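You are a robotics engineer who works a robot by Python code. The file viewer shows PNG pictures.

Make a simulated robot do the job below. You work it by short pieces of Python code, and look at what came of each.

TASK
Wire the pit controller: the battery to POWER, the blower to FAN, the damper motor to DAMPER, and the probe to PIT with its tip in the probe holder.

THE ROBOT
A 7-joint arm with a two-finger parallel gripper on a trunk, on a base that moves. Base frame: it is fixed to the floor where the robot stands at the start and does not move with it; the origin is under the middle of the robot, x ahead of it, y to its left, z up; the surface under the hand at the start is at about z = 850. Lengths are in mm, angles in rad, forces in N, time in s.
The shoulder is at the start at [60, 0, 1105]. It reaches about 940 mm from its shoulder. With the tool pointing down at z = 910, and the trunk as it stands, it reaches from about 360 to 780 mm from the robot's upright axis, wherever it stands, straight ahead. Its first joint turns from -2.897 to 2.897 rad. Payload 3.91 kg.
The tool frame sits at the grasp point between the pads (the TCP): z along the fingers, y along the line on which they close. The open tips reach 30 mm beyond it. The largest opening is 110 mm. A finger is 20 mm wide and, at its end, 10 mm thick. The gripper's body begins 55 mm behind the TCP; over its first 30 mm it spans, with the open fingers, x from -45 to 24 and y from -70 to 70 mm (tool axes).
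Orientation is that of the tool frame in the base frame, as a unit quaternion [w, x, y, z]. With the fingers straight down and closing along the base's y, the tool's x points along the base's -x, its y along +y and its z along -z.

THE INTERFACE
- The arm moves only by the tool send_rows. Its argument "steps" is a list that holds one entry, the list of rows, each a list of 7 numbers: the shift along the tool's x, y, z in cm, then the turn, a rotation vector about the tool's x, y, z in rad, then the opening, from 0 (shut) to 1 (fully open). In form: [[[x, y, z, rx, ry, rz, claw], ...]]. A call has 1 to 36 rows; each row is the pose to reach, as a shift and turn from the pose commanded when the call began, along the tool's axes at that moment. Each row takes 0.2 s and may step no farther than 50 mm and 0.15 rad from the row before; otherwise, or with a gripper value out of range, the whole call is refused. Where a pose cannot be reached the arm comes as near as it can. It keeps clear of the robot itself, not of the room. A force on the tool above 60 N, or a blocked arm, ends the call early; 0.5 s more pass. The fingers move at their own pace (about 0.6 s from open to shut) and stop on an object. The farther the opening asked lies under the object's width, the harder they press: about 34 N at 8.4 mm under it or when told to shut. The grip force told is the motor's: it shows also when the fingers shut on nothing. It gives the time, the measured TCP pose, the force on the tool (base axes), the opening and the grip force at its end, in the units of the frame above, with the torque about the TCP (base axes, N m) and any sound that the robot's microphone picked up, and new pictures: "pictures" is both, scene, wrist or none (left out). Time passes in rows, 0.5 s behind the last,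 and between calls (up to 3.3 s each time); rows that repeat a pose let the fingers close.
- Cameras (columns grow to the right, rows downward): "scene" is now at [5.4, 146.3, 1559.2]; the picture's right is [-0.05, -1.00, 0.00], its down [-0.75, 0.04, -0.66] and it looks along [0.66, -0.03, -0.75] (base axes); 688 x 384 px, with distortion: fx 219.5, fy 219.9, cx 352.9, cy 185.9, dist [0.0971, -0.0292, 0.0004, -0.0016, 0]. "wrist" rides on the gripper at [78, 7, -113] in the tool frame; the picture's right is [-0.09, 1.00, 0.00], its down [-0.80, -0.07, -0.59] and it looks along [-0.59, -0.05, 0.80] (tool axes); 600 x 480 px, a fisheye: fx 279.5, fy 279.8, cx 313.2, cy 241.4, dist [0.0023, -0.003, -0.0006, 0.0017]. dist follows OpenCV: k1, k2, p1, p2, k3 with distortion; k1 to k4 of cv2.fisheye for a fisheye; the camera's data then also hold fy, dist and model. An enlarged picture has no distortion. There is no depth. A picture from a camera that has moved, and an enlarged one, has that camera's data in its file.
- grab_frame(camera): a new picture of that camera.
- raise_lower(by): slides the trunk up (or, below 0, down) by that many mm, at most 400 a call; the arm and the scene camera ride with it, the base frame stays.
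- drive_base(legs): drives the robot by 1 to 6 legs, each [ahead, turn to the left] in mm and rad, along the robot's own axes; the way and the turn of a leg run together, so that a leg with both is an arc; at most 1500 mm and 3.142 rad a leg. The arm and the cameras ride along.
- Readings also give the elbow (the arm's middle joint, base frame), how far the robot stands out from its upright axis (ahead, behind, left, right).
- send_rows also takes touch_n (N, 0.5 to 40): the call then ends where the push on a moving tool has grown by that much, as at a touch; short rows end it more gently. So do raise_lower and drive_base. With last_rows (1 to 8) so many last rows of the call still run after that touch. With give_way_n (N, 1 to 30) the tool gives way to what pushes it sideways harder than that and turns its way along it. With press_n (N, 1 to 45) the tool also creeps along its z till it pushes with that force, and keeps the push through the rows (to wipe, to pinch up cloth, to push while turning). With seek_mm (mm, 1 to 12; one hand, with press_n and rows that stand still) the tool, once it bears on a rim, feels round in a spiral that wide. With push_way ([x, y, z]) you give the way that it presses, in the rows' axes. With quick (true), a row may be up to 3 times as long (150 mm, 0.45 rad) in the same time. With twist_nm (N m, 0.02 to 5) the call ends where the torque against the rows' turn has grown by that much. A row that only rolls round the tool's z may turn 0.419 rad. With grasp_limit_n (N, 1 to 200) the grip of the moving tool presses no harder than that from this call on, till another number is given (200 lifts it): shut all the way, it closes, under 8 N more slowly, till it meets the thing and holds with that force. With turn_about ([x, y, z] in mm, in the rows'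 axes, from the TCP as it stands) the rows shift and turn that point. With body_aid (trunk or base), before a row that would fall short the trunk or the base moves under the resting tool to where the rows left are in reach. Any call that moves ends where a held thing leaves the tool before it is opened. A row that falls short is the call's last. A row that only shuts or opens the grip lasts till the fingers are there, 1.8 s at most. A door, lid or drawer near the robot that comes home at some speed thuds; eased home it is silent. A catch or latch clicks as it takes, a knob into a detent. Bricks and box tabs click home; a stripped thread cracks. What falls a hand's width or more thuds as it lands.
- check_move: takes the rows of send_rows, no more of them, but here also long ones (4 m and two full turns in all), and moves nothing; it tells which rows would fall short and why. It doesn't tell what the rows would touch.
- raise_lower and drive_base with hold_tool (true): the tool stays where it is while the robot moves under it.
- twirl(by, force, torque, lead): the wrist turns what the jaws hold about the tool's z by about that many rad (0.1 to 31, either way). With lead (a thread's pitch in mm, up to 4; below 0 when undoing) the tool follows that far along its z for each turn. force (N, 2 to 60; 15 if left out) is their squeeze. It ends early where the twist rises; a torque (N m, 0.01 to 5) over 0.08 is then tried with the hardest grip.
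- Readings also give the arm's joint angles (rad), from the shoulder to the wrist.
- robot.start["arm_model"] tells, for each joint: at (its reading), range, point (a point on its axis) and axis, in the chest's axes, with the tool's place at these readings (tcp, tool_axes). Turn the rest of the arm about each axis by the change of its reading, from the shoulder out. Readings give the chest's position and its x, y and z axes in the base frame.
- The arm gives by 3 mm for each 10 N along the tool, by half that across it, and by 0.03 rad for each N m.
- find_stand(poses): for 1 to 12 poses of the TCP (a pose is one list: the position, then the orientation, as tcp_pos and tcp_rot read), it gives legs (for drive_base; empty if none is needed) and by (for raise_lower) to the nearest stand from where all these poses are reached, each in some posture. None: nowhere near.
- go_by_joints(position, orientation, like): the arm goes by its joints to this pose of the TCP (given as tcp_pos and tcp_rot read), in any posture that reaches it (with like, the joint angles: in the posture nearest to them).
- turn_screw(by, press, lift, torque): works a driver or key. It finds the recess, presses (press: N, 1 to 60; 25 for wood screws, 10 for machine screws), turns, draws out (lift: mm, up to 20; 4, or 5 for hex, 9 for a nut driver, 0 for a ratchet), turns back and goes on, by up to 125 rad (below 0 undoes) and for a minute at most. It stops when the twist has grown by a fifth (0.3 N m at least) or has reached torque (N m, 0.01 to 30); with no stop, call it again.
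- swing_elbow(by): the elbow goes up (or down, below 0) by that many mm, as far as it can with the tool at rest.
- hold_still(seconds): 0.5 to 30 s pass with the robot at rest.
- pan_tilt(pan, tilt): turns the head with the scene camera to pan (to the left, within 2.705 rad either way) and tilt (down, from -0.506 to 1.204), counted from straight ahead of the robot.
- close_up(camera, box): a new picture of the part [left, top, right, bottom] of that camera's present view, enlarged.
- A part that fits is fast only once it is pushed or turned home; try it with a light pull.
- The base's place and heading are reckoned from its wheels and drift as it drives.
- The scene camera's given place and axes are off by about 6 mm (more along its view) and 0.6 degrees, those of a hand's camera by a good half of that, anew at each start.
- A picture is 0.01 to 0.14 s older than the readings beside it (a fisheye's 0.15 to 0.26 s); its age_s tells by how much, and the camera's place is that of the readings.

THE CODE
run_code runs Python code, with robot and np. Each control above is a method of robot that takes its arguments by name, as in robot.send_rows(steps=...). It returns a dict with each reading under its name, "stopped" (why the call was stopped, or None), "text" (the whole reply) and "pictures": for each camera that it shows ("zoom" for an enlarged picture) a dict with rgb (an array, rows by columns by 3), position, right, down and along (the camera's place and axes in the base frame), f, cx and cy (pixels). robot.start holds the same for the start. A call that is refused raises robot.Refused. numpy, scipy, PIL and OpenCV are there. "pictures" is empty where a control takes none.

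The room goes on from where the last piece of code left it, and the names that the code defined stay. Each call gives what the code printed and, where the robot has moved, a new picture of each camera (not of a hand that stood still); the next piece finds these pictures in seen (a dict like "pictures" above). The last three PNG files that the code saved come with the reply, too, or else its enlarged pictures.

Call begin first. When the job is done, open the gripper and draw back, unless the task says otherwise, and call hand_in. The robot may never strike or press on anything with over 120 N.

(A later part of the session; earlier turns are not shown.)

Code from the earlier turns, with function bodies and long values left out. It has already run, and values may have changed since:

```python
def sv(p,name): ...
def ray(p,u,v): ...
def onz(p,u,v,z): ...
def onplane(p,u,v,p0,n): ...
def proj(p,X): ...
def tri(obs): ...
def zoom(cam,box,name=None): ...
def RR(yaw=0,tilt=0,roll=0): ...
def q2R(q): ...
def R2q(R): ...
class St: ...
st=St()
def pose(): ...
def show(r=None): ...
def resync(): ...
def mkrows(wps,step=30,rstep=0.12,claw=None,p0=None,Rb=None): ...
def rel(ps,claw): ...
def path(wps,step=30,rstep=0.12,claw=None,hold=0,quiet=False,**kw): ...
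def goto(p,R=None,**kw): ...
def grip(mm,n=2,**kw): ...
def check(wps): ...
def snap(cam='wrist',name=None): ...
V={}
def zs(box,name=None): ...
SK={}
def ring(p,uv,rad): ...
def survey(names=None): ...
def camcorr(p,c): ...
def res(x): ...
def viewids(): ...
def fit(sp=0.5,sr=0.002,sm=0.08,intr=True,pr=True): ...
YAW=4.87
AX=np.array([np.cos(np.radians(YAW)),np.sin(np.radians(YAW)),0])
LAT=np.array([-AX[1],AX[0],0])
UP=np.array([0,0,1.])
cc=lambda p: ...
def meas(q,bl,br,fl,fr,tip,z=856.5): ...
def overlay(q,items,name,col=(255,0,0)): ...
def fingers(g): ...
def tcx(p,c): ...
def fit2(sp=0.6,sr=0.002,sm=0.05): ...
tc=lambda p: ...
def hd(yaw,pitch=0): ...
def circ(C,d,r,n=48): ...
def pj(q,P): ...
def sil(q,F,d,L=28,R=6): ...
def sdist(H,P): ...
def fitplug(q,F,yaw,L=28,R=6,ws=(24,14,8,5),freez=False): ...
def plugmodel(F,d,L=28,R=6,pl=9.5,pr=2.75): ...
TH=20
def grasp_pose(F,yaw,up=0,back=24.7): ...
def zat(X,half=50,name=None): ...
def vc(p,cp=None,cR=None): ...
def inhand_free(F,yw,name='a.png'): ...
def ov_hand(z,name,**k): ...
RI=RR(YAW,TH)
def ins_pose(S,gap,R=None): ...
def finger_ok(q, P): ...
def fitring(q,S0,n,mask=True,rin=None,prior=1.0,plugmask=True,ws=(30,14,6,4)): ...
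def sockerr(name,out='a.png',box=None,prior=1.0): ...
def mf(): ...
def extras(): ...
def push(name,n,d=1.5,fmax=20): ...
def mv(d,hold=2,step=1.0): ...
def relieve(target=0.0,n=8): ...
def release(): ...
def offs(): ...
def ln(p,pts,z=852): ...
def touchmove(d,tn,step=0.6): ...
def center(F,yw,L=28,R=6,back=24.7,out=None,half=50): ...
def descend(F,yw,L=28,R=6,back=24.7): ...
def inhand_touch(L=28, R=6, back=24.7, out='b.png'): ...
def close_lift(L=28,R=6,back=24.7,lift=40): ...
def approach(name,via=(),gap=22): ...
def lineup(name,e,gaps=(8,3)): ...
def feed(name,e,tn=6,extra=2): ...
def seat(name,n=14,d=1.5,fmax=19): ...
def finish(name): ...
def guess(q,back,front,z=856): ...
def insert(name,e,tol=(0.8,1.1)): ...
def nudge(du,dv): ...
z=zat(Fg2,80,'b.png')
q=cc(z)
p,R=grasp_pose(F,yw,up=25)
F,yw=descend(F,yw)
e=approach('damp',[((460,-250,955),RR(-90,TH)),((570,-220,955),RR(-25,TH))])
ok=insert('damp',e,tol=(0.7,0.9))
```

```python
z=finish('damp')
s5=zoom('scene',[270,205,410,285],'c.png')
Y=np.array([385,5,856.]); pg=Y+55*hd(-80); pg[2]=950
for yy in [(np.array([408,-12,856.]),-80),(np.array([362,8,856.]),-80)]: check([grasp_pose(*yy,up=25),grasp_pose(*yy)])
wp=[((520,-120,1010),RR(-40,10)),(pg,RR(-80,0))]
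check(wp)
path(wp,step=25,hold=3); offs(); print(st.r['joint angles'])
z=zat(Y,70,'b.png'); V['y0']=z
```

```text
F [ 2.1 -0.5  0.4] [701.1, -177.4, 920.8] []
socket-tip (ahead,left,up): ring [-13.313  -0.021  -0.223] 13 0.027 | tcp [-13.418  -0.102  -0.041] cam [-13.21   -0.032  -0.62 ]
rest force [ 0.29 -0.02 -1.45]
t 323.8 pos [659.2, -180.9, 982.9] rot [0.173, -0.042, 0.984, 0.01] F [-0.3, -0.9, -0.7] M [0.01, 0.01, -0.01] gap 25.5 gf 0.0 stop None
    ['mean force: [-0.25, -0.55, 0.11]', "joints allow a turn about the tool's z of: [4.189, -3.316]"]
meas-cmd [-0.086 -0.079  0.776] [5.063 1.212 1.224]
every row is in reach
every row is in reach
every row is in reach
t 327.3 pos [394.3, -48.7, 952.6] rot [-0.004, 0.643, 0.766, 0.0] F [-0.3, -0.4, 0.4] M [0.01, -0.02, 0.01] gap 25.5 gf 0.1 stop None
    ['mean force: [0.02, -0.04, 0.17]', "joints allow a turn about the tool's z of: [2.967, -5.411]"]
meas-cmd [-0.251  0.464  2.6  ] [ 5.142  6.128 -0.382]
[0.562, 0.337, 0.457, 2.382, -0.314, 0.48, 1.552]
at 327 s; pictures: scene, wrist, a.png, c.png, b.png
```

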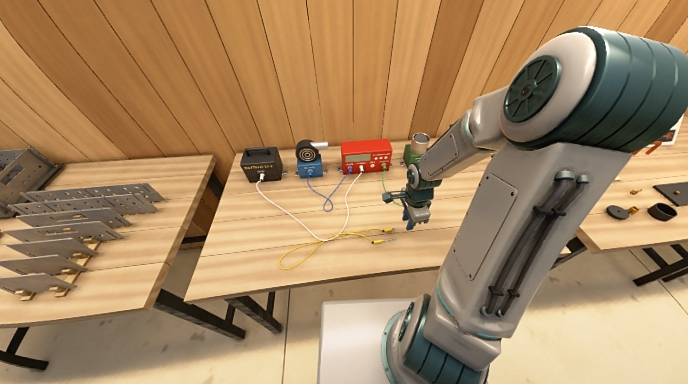

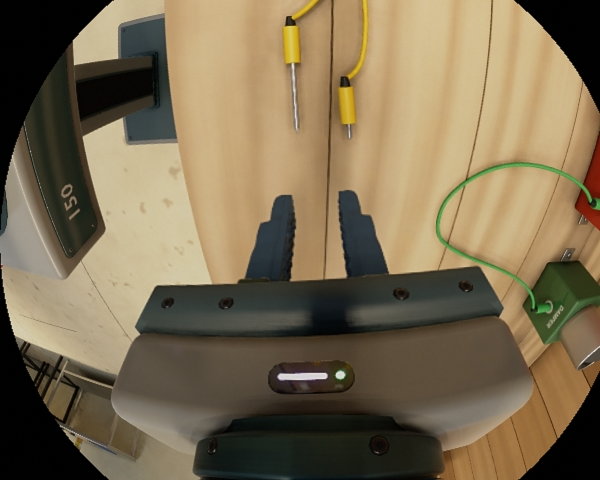

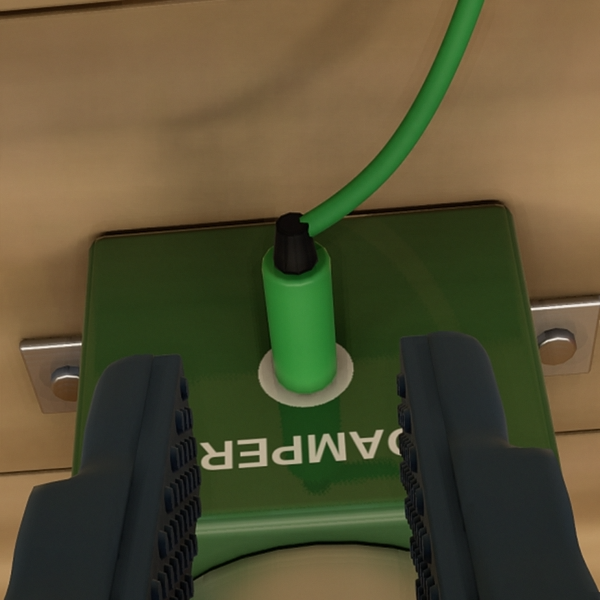

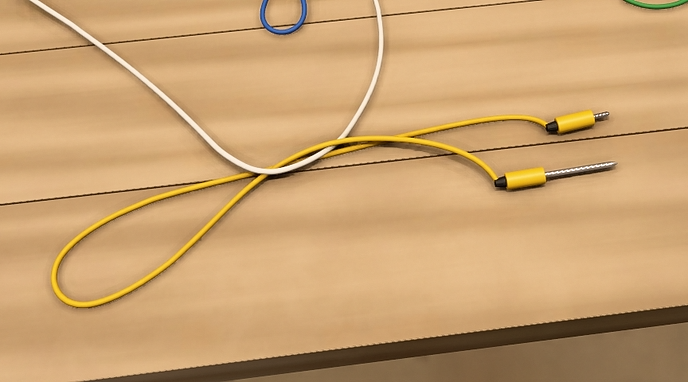

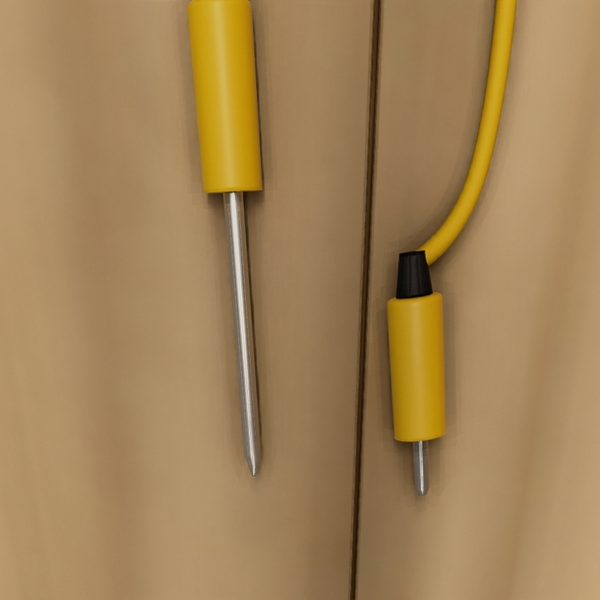

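```python
q=cc(z)
F1,d1=meas(q,(387,299),(442,294),(394,440),(446,437),(422,496),855.5)
F2,d2=meas(q,(188,2),(252,0),(204,191),(263,189),(254,476),855.5)
print('pin dia',np.linalg.norm(onz(q,412,460,855.5)-onz(q,429,459,855.5)),np.linalg.norm(onz(q,233,330,855.5)-onz(q,253,329,855.5)))
Fy1,yy1,e1=fitplug(q,np.r_[F1[:2],855],np.degrees(np.arctan2(d1[1],d1[0])),ws=(10,6,4)); print(Fy1,yy1,e1)
Fy2=np.r_[F2[:2],856]; yy2=np.degrees(np.arctan2(d2[1],d2[0]))
st.pl=12.0; st.pr=2.0; Fy1[2]=856
p,R=grasp_pose(Fy1,yy1,up=25); path([(p+[0,0,30],R),(p,R)],step=15,hold=2); print(st.r['joint angles'])
F,yw=descend(Fy1,yy1)
close_lift()
```

```text
dia 11.788849755830851 12.165029218486547 len 28.631674313928656 pin 13.135411177218016 front [414.309  -9.949 855.5  ] head -78.0150226360096
dia 11.762520726341819 11.984071097510451 len 27.82089922410925 pin 55.31744362873653 front [368.847  33.012 855.5  ] head -82.67345130978221
pin dia 4.031305975054966 4.408739310719102
[414.179  -9.501 854.999] -77.95056087614634 0.4970674151797331
t 329.2 pos [407.5, 14.2, 907.8] rot [0.135, 0.62, 0.766, -0.105] F [-0.8, 1.1, -0.1] M [-0.01, 0.03, -0.02] gap 25.5 gf 0.1 stop None
    ['mean force: [0.44, -0.11, -0.22]', "joints allow a turn about the tool's z of: [2.618, -5.76]"]
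[-0.134, 0.476, 0.119, 2.381, -0.969, 0.49, 2.513]
plug [412.561  -9.51  856.   ] -77.8 fit 0.51 cmd frame [415.304  -9.16  855.685] -77.7
plug [412.555  -7.854 855.998] -77.4 fit 0.52 cmd frame [415.561  -7.272 855.435] -77.5
touch: went 5.7 pos [409.7, 16.3, 881.3] F [-0.3, -0.2, 0.3] ["stopped in row 13: the force on the tool changed by as much as was asked; the commanded pose now lies on the row's line, as far along as the tool got"]
ahead 25.4 side -1.01 yawerr -0.24 fit 0.5 free dz 0.11
ahead 24.16 side -0.67 yawerr -0.24 fit 0.51 free dz -0.08
t 336.4 pos [409.0, 15.4, 881.6] rot [0.134, 0.617, 0.768, -0.105] F [0.1, 0.2, -0.7] M [-0.02, 0.03, 0.0] gap 10.9 gf 34.0 stop None
    ['mean force: [0.03, -0.07, 0.24]', "joints allow a turn about the tool's z of: [2.618, -5.76]"]
t 337.7 pos [409.2, 15.0, 921.7] rot [0.134, 0.617, 0.768, -0.105] F [0.3, 0.1, -1.0] M [-0.02, -0.01, 0.01] gap 10.9 gf 34.0 stop None
    ['mean force: [-0.13, 0.32, -0.04]', "joints allow a turn about the tool's z of: [2.618, -5.76]"]
[-13.67   -0.05   33.082] [-0.94   0.     0.342]
at 338 s; pictures: scene, wrist, a.png, b.png, c.png
```

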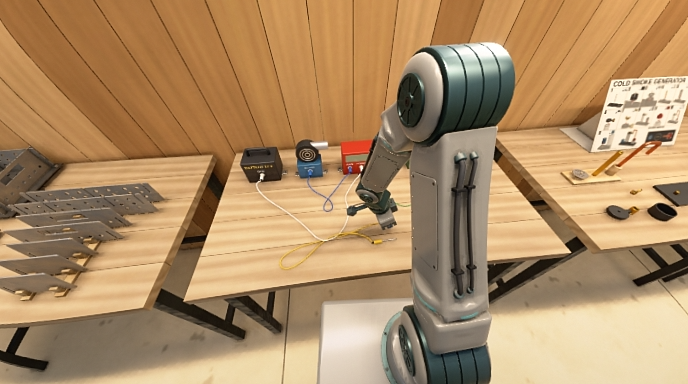

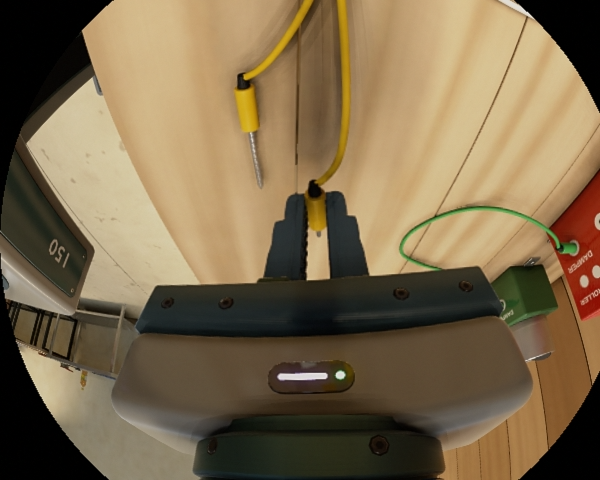

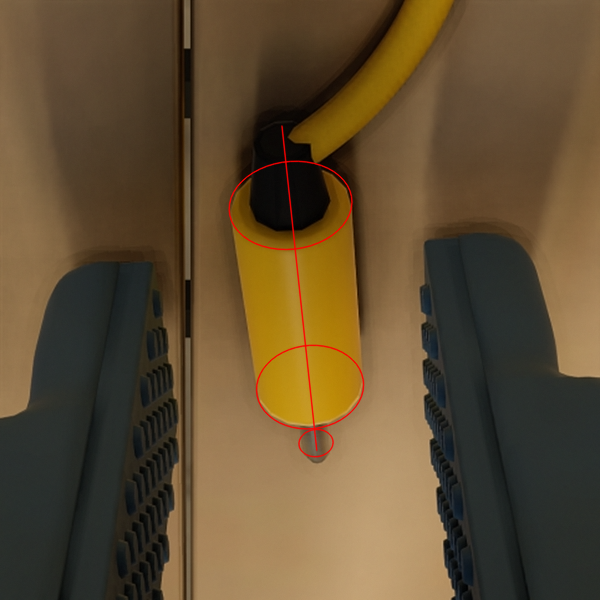

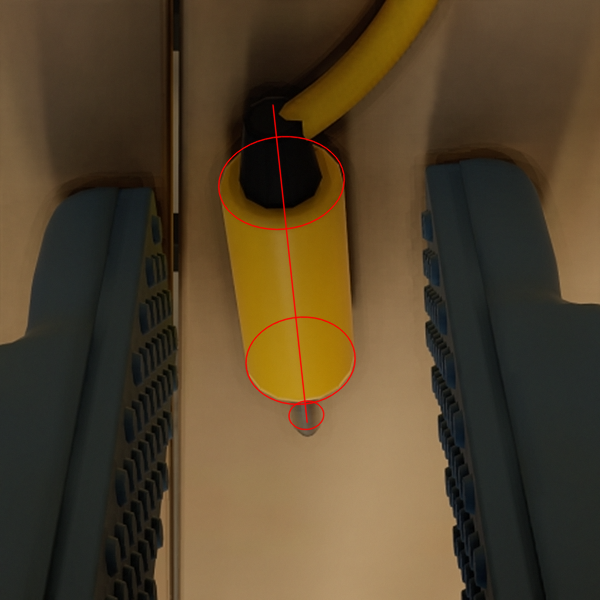

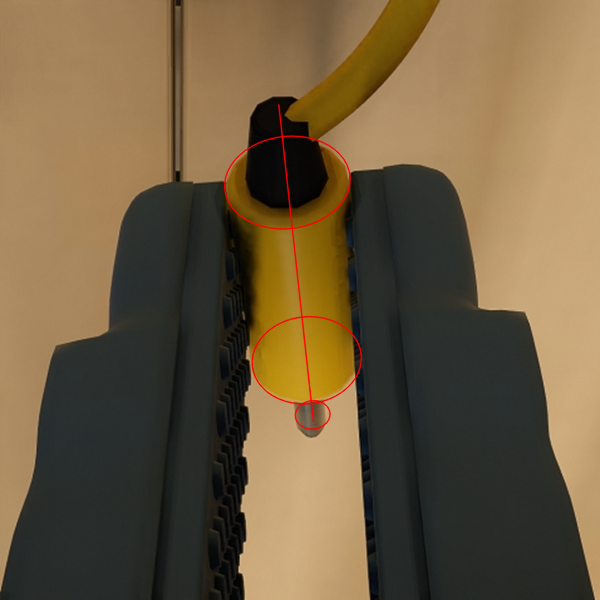

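```python
st.pl=14.0; nudge(0,-1.5)
path([((490,20,935),RR(-40,TH)),((570,25,940),RI)],step=12,rstep=0.06,hold=1)
e=approach('PIT')
s5=zoom('scene',[240,140,420,285],'c.png')
```

```text
t 343.4 pos [570.3, 23.2, 941.0] rot [0.174, -0.041, 0.984, 0.011] F [0.5, -0.6, -0.4] M [0.0, 0.02, -0.03] gap 10.9 gf 34.2 stop None
    ["joints allow a turn about the tool's z of: [4.189, -4.014]"]
every row is in reach
t 345.2 pos [648.2, 27.7, 921.4] rot [0.174, -0.041, 0.984, 0.011] F [0.2, 0.3, 0.4] M [-0.01, 0.0, 0.0] gap 10.9 gf 34.6 stop None
    ['mean force: [0.27, 0.05, -0.15]', "joints allow a turn about the tool's z of: [4.014, -3.84]"]
meas-cmd [ 0.853 -1.204  0.506] [ 7.46  -0.657 -0.411]
[0.41, 0.805, 0.62, 1.785, -0.984, 0.469, 0.745]
socket-tip (ahead,left,up): ring [20.816  0.372  0.132] 119 0.033 | tcp [21.217  1.096 -0.59 ] cam [22.475  0.126 -0.076]
at 345 s; pictures: scene, wrist, a.png, c.png
```

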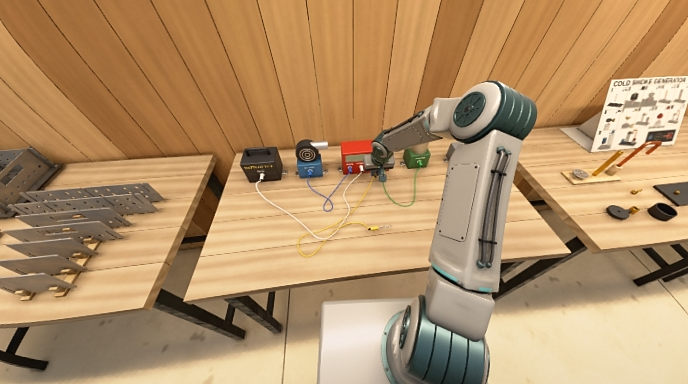

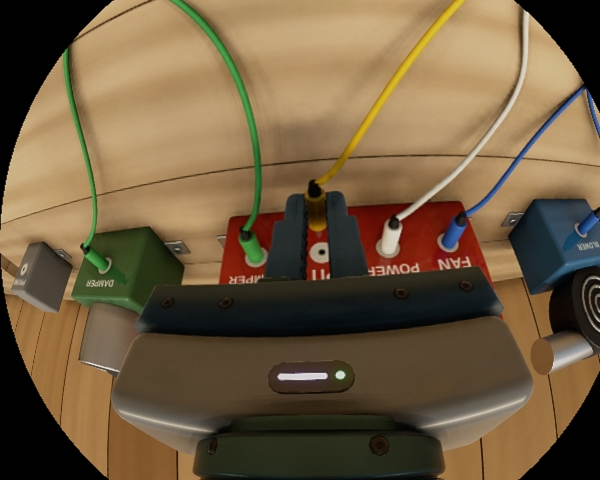

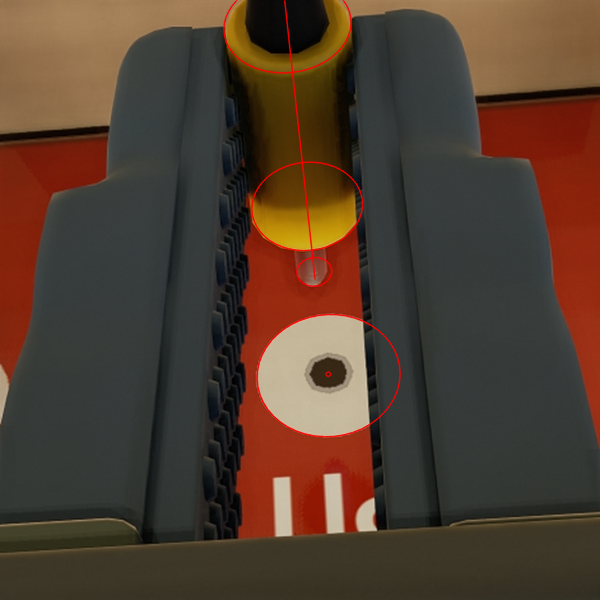

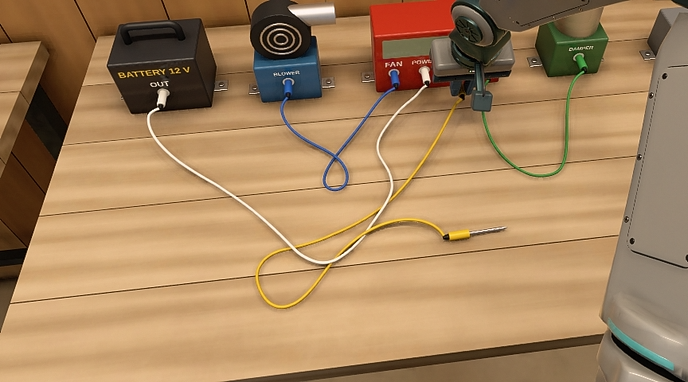

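```python
ok=insert('PIT',e,tol=(0.7,0.9)); print(ok)
```

```text
socket-tip (ahead,left,up): ring [ 9.055 -0.713  0.651] 69 0.035 | tcp [ 9.884 -0.553 -0.458] cam [10.57  -0.425 -0.382]
socket-tip (ahead,left,up): ring [ 4.214  0.117 -1.367] 55 0.034 | tcp [ 5.135 -0.361 -2.059] cam [ 4.292 -0.496 -1.641]
socket-tip (ahead,left,up): ring [ 1.986  0.299 -0.053] 53 0.033 | tcp [ 2.091  0.412 -0.261] cam [ 2.581  1.026 -0.488]
touch: went 9.5 pos [677.5, 31.1, 921.6] F [-0.5, 0.1, 0.1] ["stopped in row 23: the force on the tool changed by as much as was asked; the commanded pose now lies on the row's line, as far along as the tool got"]
socket-tip (ahead,left,up): ring [-7.631 -0.162 -0.168] 30 0.016 | tcp [-8.155  0.355 -0.623] cam [-7.097  0.035  0.663]
0 F [-2.8 -0.2  0.4] e [-8.1 -0.1  0.1] [677.6, 31.1, 921.7] []
1 F [-6.6  0.3  1.4] e [-8.1 -0.2 -0.1] [677.9, 31.1, 921.8] []
2 F [-9.5  0.1  2.9] e [-8.7 -0.1 -0.2] [677.9, 32.3, 921.7] []
3 F [-11.7   0.2   3. ] e [-9.4 -0.2 -0.2] [679.4, 32.0, 921.6] []
4 F [-9.  -0.8  2.3] e [-12.3  -0.2  -0.3] [682.8, 31.1, 922.4] ['heard: snap']
5 F [-8.8 -1.2  0.3] e [-13.6  -0.2   0.2] [683.3, 31.2, 922.5] []
6 F [-12.3  -0.7   0.8] e [-13.3  -0.2  -0.5] [683.1, 31.9, 920.8] []
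7 F [-14.8  -0.8   0.5] e [-13.5  -0.1  -0.4] [683.2, 31.9, 920.9] []
True
at 362 s; pictures: scene, wrist, b.png, c.png
```

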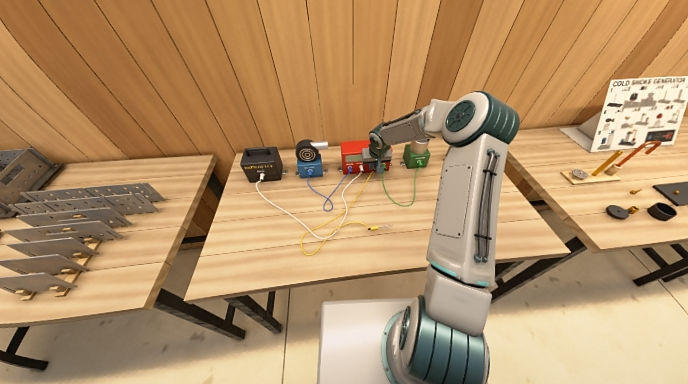

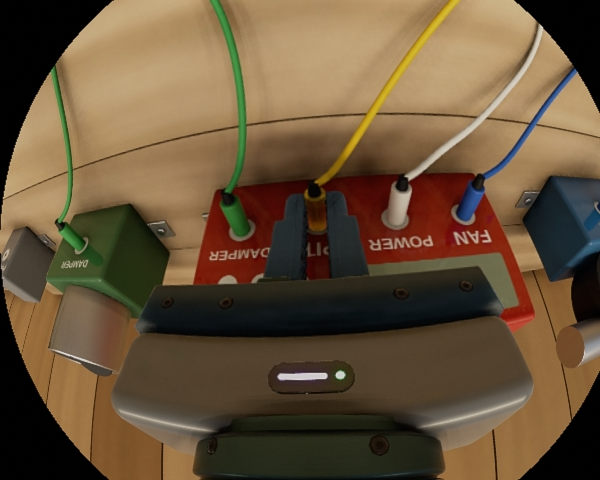

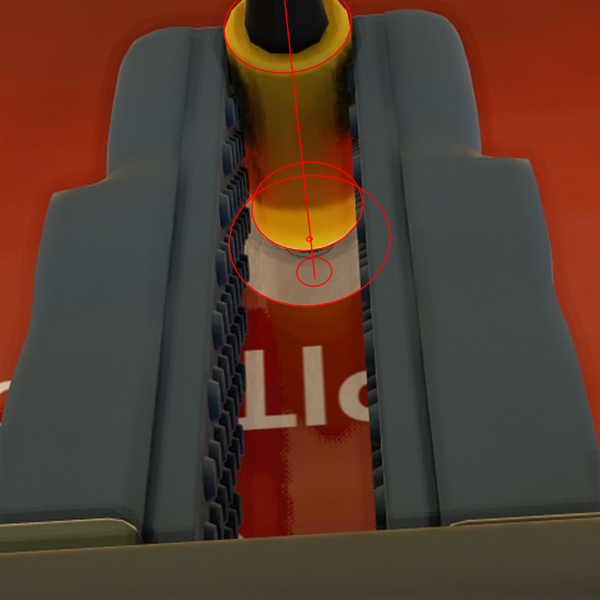

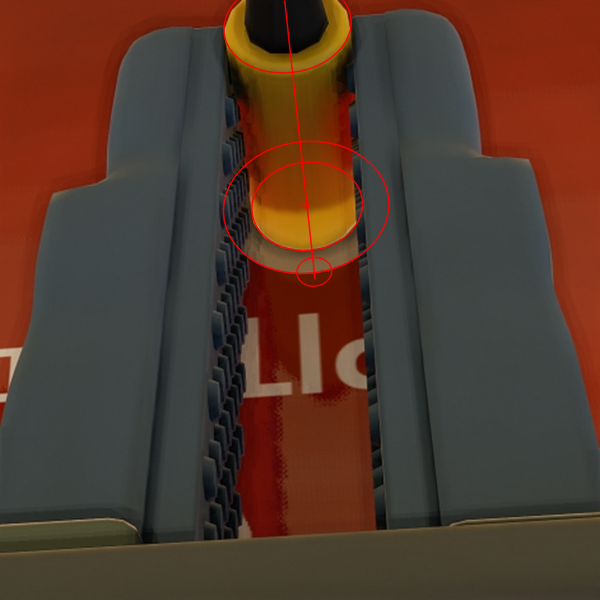

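```python
z=finish('PIT')
s6=zoom('scene',[290,205,405,269],'c.png')
Pp=onz(s5,470,235,856); print(Pp,onz(s5,505,228,856))
path([((520,30,1000),RR(-30,TH)),((420,40,960),RR(-75,10))],step=25,hold=3); offs(); print(st.r['joint angles'])
z=zat(Pp,70,'b.png'); V['y1']=z
```

```text
F [2.4 1.4 0.2] [682.8, 31.7, 920.4] []
socket-tip (ahead,left,up): ring [-13.917  -0.073   0.134] 15 0.005 | tcp [-13.543   0.138   0.512] cam [-14.281  -0.13   -1.696]
rest force [-0.1   1.29  0.09]
t 371.4 pos [641.9, 27.0, 983.1] rot [0.171, -0.04, 0.984, 0.009] F [0.3, -0.3, -0.1] M [0.0, 0.0, 0.0] gap 25.5 gf 0.1 stop None
    ['mean force: [-0.27, -0.04, -0.12]', "joints allow a turn about the tool's z of: [3.84, -3.84]"]
meas-cmd [ 0.967 -1.939  1.937] [ 3.623  5.096 -3.03 ]
[411.22  34.5  856.  ] [419.778 -14.766 856.   ]
t 374.8 pos [419.5, 38.3, 961.0] rot [0.068, 0.606, 0.791, -0.05] F [-0.5, 0.2, 0.4] M [0.03, 0.0, 0.0] gap 25.5 gf 0.0 stop None
    ['mean force: [-0.36, 0.18, -0.46]', "joints allow a turn about the tool's z of: [2.618, -5.585]"]
meas-cmd [-0.5 -1.7  1. ] [ 6.23  -1.758  1.812]
[0.168, 0.353, 0.417, 2.318, -0.599, 0.571, 2.053]
at 375 s; pictures: scene, wrist, a.png, c.png, b.png
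```

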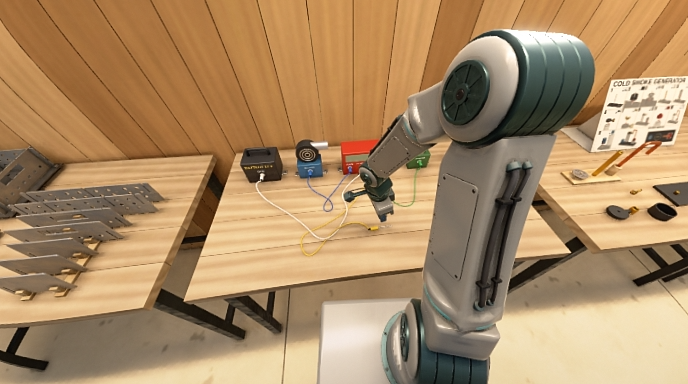

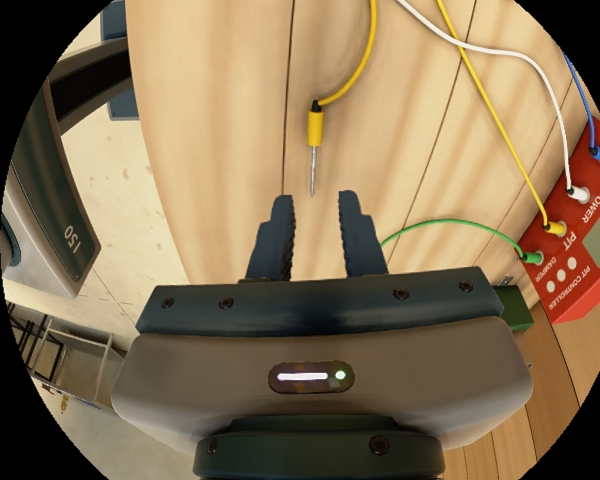

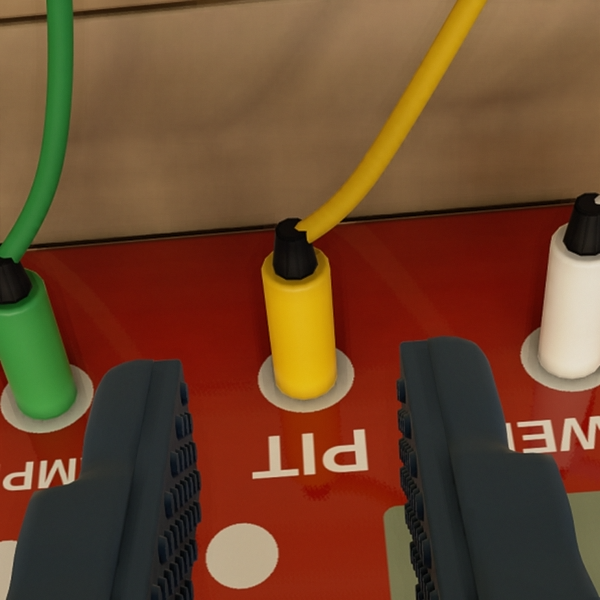

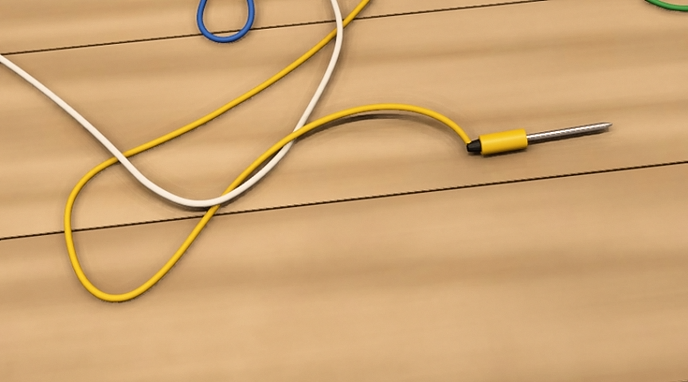

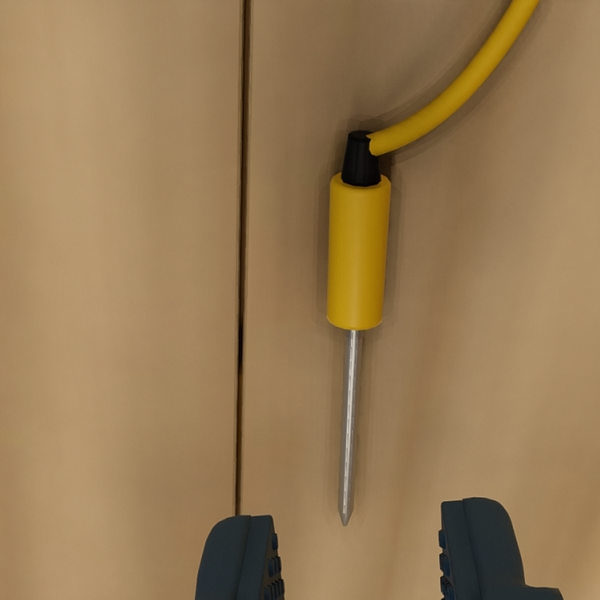

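```python
q=cc(z); F,yw,e=fitplug(q,*guess(q,(360,183),(355,320)),ws=(10,6,4)); print(F,yw,e)
T1=onz(q,345,526,856); print('tip',T1,(T1-F)@hd(yw))
F[2]=856; st.pl=55.; st.pr=2.0
p,R=grasp_pose(F,yw,up=25); goto(p,R,step=15,hold=3)
z2=zat(F+12*hd(yw),55); q2=cc(z2)
F2,yw2,e=fitplug(q2,F,yw,ws=(14,8,4)); print(F2,yw2,e)
overlay(q2,plugmodel(F2,hd(yw2),pl=55,pr=0.5),'a.png'); sv(z2,'b.png')
s7=zoom('scene',[350,205,410,239],'c.png')
```

```text
[419.994  40.897 856.   ] -82.11740251647034 0.49088969183993053
tip [427.776 -13.73  856.   ] 55.177825848199994
t 376.2 pos [418.3, 65.3, 907.9] rot [0.131, 0.647, 0.743, -0.112] F [0.1, -1.5, -0.2] M [-0.02, -0.01, 0.02] gap 25.5 gf 0.1 stop None
    ['mean force: [-0.23, -0.08, -0.01]', "joints allow a turn about the tool's z of: [2.269, -5.934]"]
[419.367  41.443 855.998] -82.16541466461344 0.510669313901845
at 376 s; pictures: scene, wrist, a.png, b.png, c.png
```

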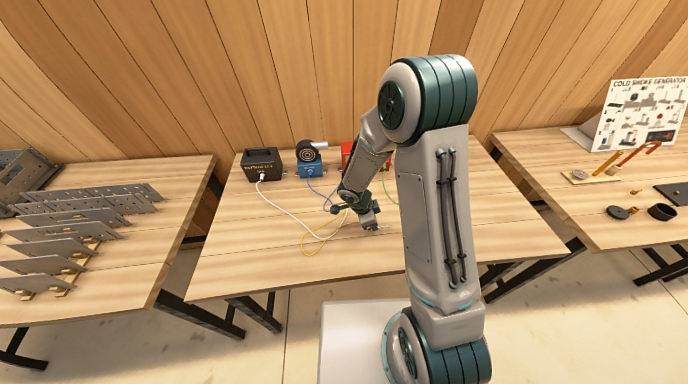

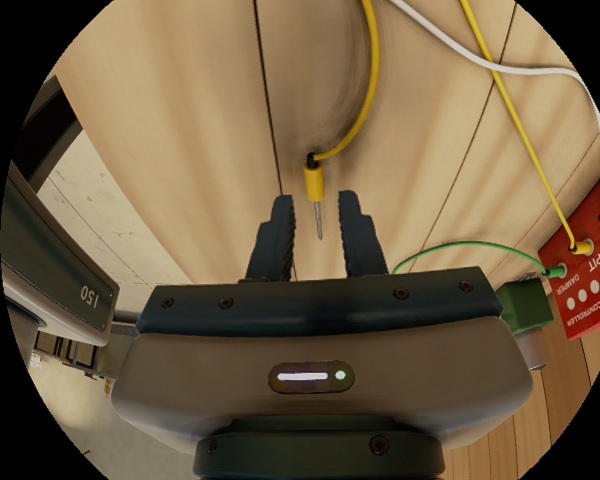

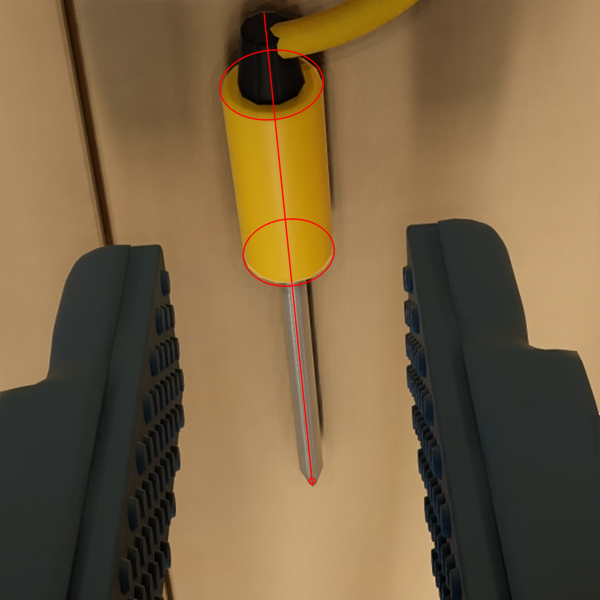

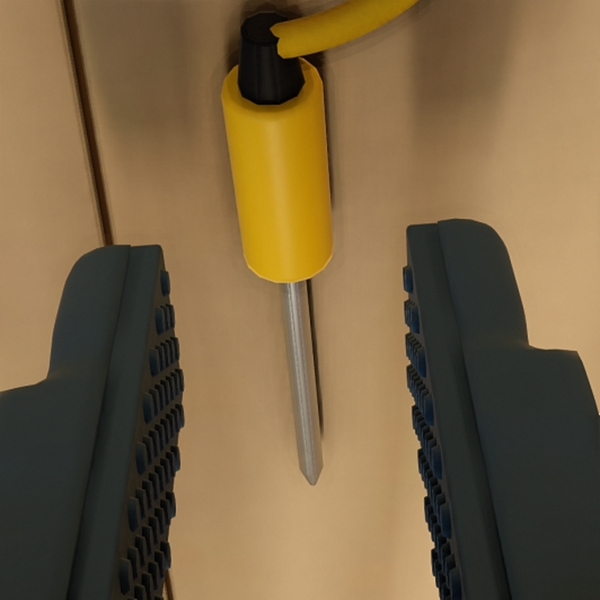

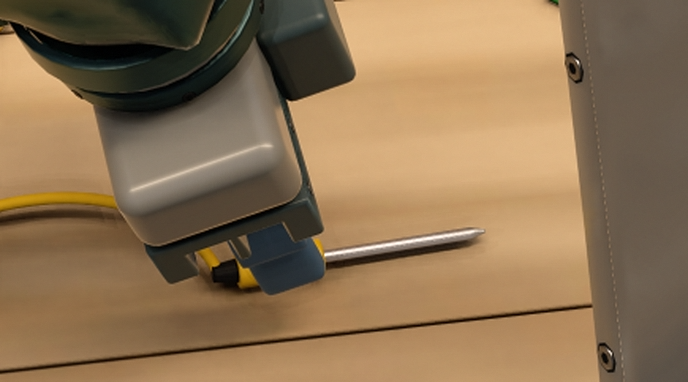

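```python
st.pr=0.5
F,yw=descend(F2,yw2)
close_lift(lift=35)
z=zs([267,190,367,290]); overlay(tc(z),plugmodel(st.Fh,st.dh,pl=55,pr=0.5),'a.png'); V['ph']=z
```

```text
plug [419.45   41.386 855.996] -82.1 fit 0.5 cmd frame [419.392  41.038 855.505] -82.2
plug [420.203  39.923 855.995] -82.1 fit 0.47 cmd frame [420.258  39.32  855.005] -82.2
touch: went 5.5 pos [418.4, 62.4, 882.2] F [0.2, -0.4, 0.7] ["stopped in row 13: the force on the tool changed by as much as was asked; the commanded pose now lies on the row's line, as far along as the tool got"]
ahead 23.59 side 0.06 yawerr -0.11 fit 0.5 free dz 0.13
ahead 24.67 side 0.88 yawerr -0.07 fit 0.5 free dz -0.08
t 383.4 pos [416.9, 65.1, 882.9] rot [0.13, 0.647, 0.743, -0.111] F [-0.2, 0.5, 0.2] M [0.02, -0.01, -0.05] gap 10.9 gf 34.0 stop None
    ['mean force: [-0.01, 0.27, -0.27]', "joints allow a turn about the tool's z of: [2.269, -5.934]"]
t 384.7 pos [416.5, 64.6, 915.9] rot [0.13, 0.647, 0.743, -0.111] F [-1.5, 0.6, -0.7] M [0.01, 0.0, 0.02] gap 10.9 gf 33.9 stop None
    ['mean force: [-0.13, 0.16, 0.13]', "joints allow a turn about the tool's z of: [2.269, -5.934]"]
[-14.15   -0.05   33.257] [-0.94   0.     0.342]
at 385 s; pictures: scene, wrist, b.png, c.png, a.png
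```

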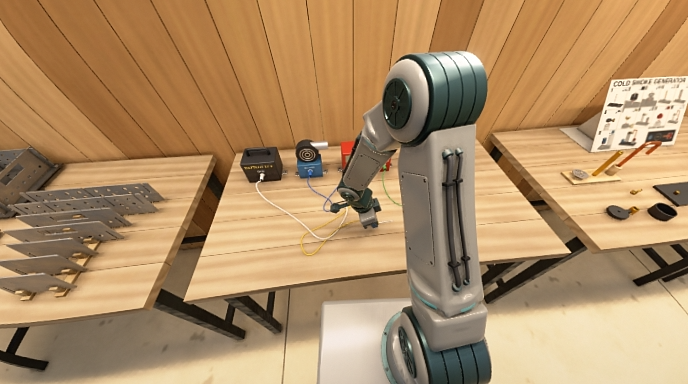

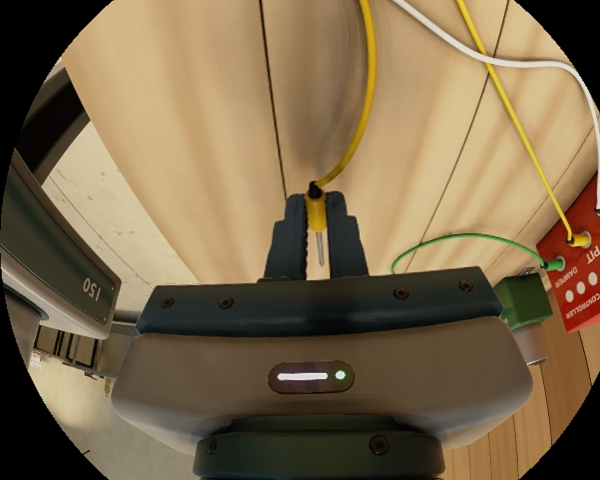

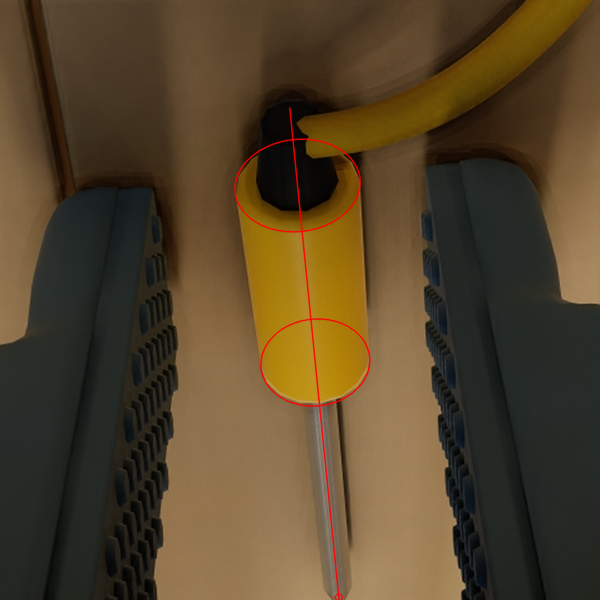

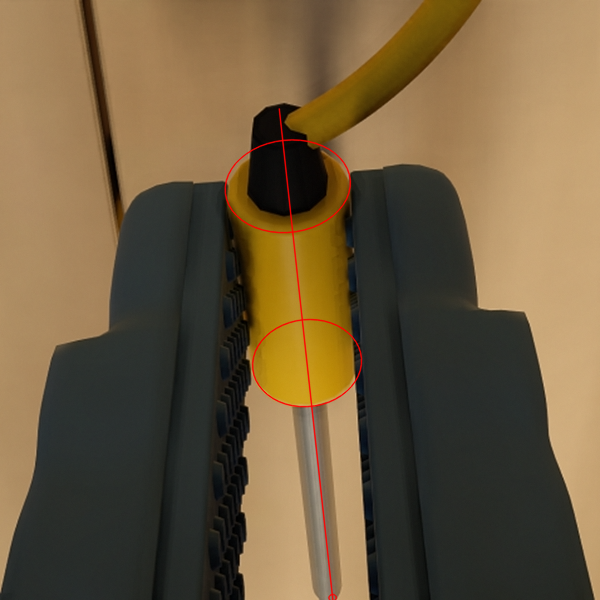

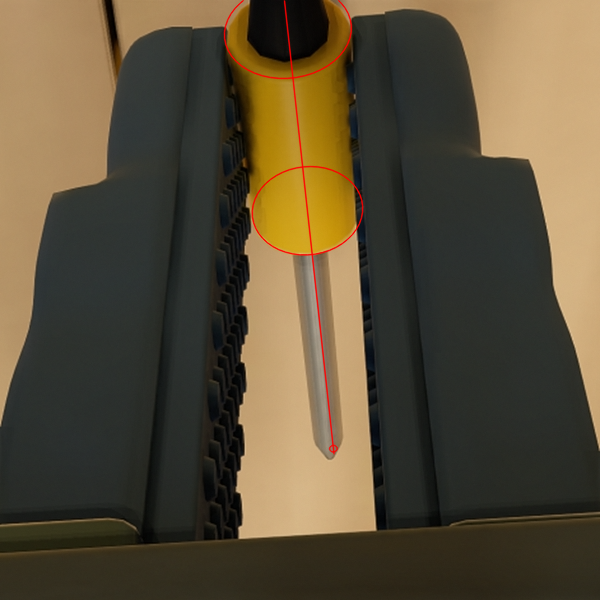

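```python
def settip(z,u,v):
    o,d=ray(tc(z),u,v); w=o-st.Fh; b=w@d; t=-b+np.sqrt(b*b-(w@w-st.pl**2)); T=o+t*d; st.dh=(T-st.Fh)/st.pl
    print('dh',st.dh,'world',RI@st.dh)
nudge(0,-1); settip(z,330,459)
path([((450,-60,925),RR(-70,TH)),((490,-200,930),RR(-50,TH))],step=5,rstep=0.03,touch_n=4)
s7=zoom('scene',[240,140,440,285],'c.png')
```

```text
dh [-0.945 -0.009  0.326] world [0.997 0.076 0.017]
t 397.0 pos [489.0, -201.2, 929.2] rot [0.157, 0.417, 0.892, -0.071] F [-0.1, -0.9, -1.1] M [0.0, 0.02, 0.02] gap 10.9 gf 34.1 stop None
    ["joints allow a turn about the tool's z of: [3.665, -4.712]"]
at 397 s; pictures: scene, wrist, c.png
```

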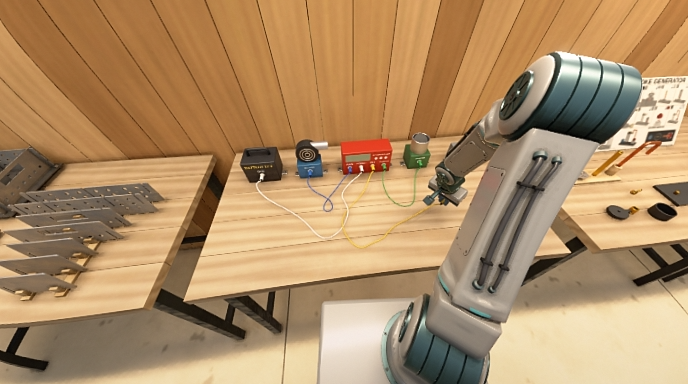

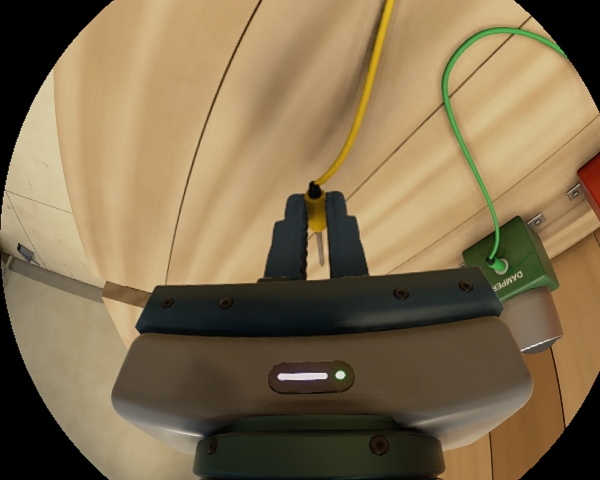

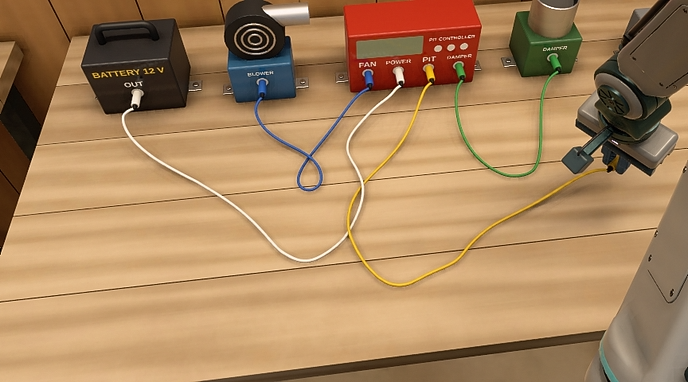

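```python
path([((560,-330,930),RR(-25,TH)),((605,-420,930),RR(-5,TH))],step=5,rstep=0.03,touch_n=4)
s7=zoom('scene',[240,140,470,285],'c.png')
z=zs([267,190,367,290]); overlay(tc(z),plugmodel(st.Fh,st.dh,pl=55,pr=0.5),'a.png')
print(st.r['joint angles'])
```

```text
t 408.1 pos [605.4, -421.5, 927.9] rot [0.172, 0.046, 0.984, -0.006] F [0.6, 0.4, 0.4] M [0.04, 0.05, -0.02] gap 10.9 gf 34.1 stop None
    ["joints allow a turn about the tool's z of: [4.189, -2.967]"]
[1.18, 1.126, 0.894, 1.276, -0.822, 0.801, -0.161]
at 408 s; pictures: scene, wrist, c.png, a.png
```

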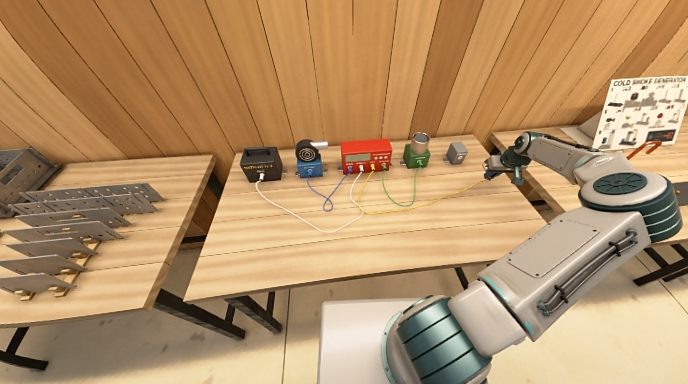

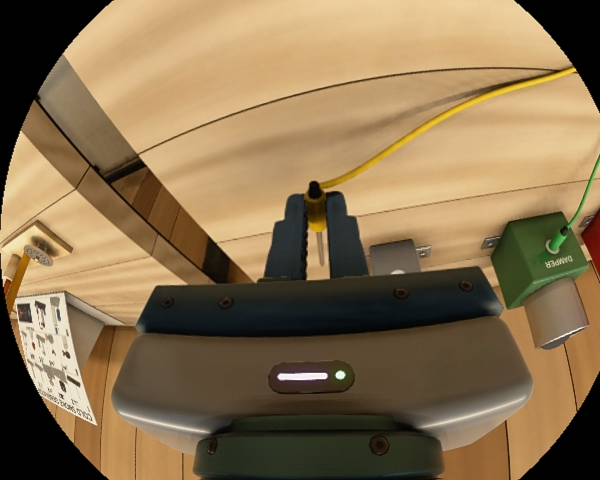

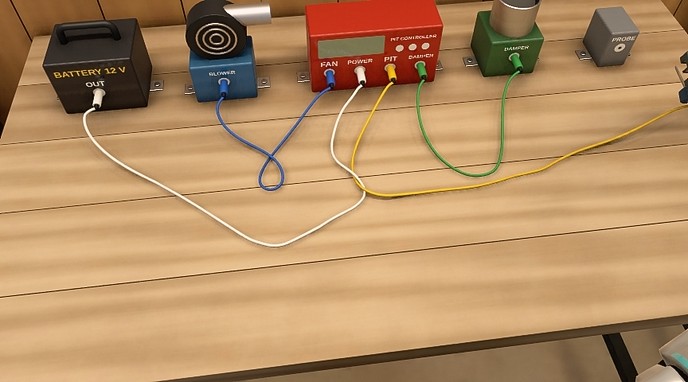

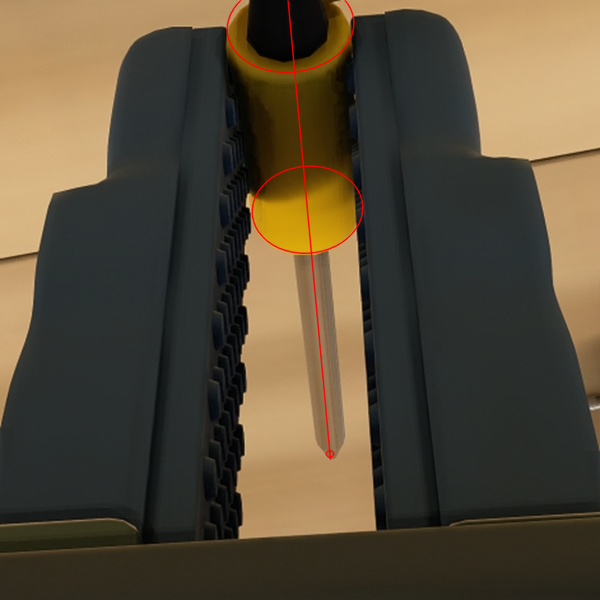

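```python
dw=RI@st.dh; dw[2]=0.006; st.dh=RI.T@(dw/np.linalg.norm(dw)); st.pl=55.7
def probe_pose(gap,R=None):
    R=RI if R is None else R
    return SK['probe']-gap*AX-R@(st.Fh+st.pl*st.dh),R
RP=RR(YAW+0.25,TH-0.2)
check([probe_pose(25,RP),probe_pose(-66,RP)])
path([(probe_pose(30,RP)[0]+[0,-10,8],RP),(probe_pose(12,RP)[0]+[0,0,8],RP)],step=6,rstep=0.04,hold=3); offs()
S,e=sockerr('probe','a.png',box=[275,210,365,300])
```

```text
every row is in reach
t 411.3 pos [648.6, -367.5, 928.4] rot [0.171, -0.042, 0.984, 0.008] F [1.1, -0.1, -0.6] M [-0.01, 0.0, 0.02] gap 10.9 gf 33.9 stop None
    ['mean force: [0.04, -0.1, -0.29]', "joints allow a turn about the tool's z of: [4.189, -2.793]"]
meas-cmd [-0.004  0.06  -0.377] [ 1.254  1.507 -3.806]
socket-tip (ahead,left,up): ring [11.931  1.523 -6.178] 82 0.034 | tcp [12.047  0.244 -7.494] cam [12.639  1.654 -6.641]
at 411 s; pictures: scene, wrist, a.png
```

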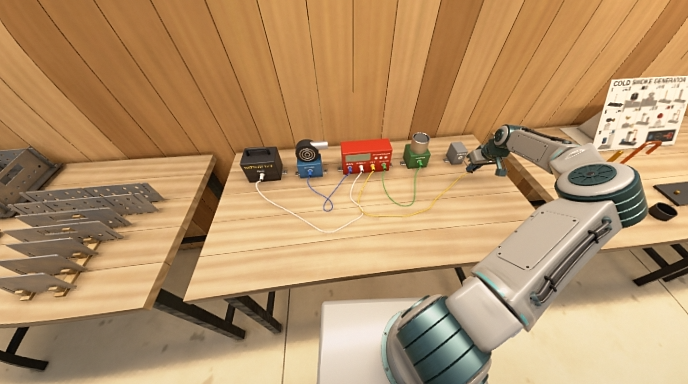

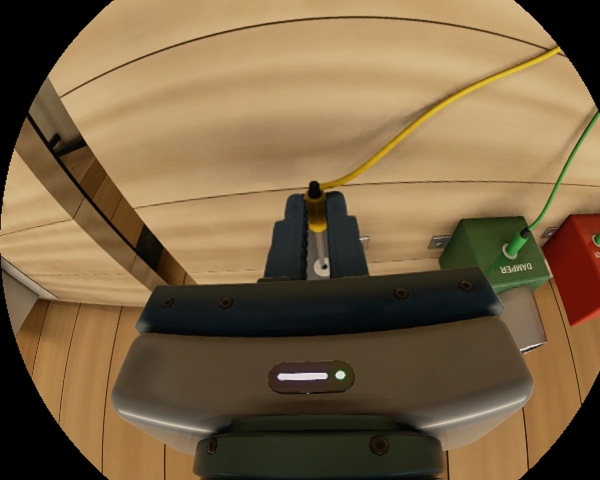

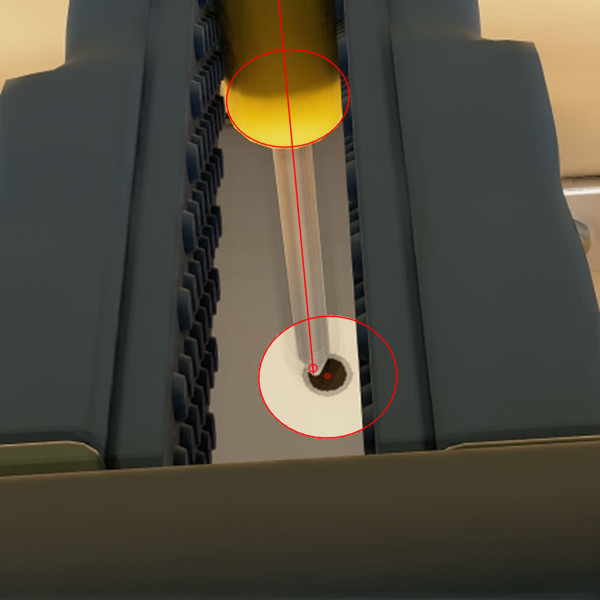

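```python
PB=[275,210,365,300]; TO=np.array([0,0.3,0.5])
for g in (6,3):
    ee=e-TO
    goto(st.cp+(ee[0]-g)*AX+ee[1]*LAT+ee[2]*UP,None,step=3,hold=3,quiet=True)
    S,e=sockerr('probe','a.png',box=PB)
sv(st.z,'b.png')
s7=zoom('scene',[440,135,500,175],'c.png')
```

```text
socket-tip (ahead,left,up): ring [ 5.232 -0.214 -0.502] 97 0.031 | tcp [ 5.992 -0.058 -0.902] cam [ 5.971  0.65  -0.192]
socket-tip (ahead,left,up): ring [3.887 0.213 0.787] 95 0.029 | tcp [ 4.183 -1.314 -0.003] cam [3.836 1.109 0.657]
at 414 s; pictures: scene, wrist, a.png, b.png, c.png
```

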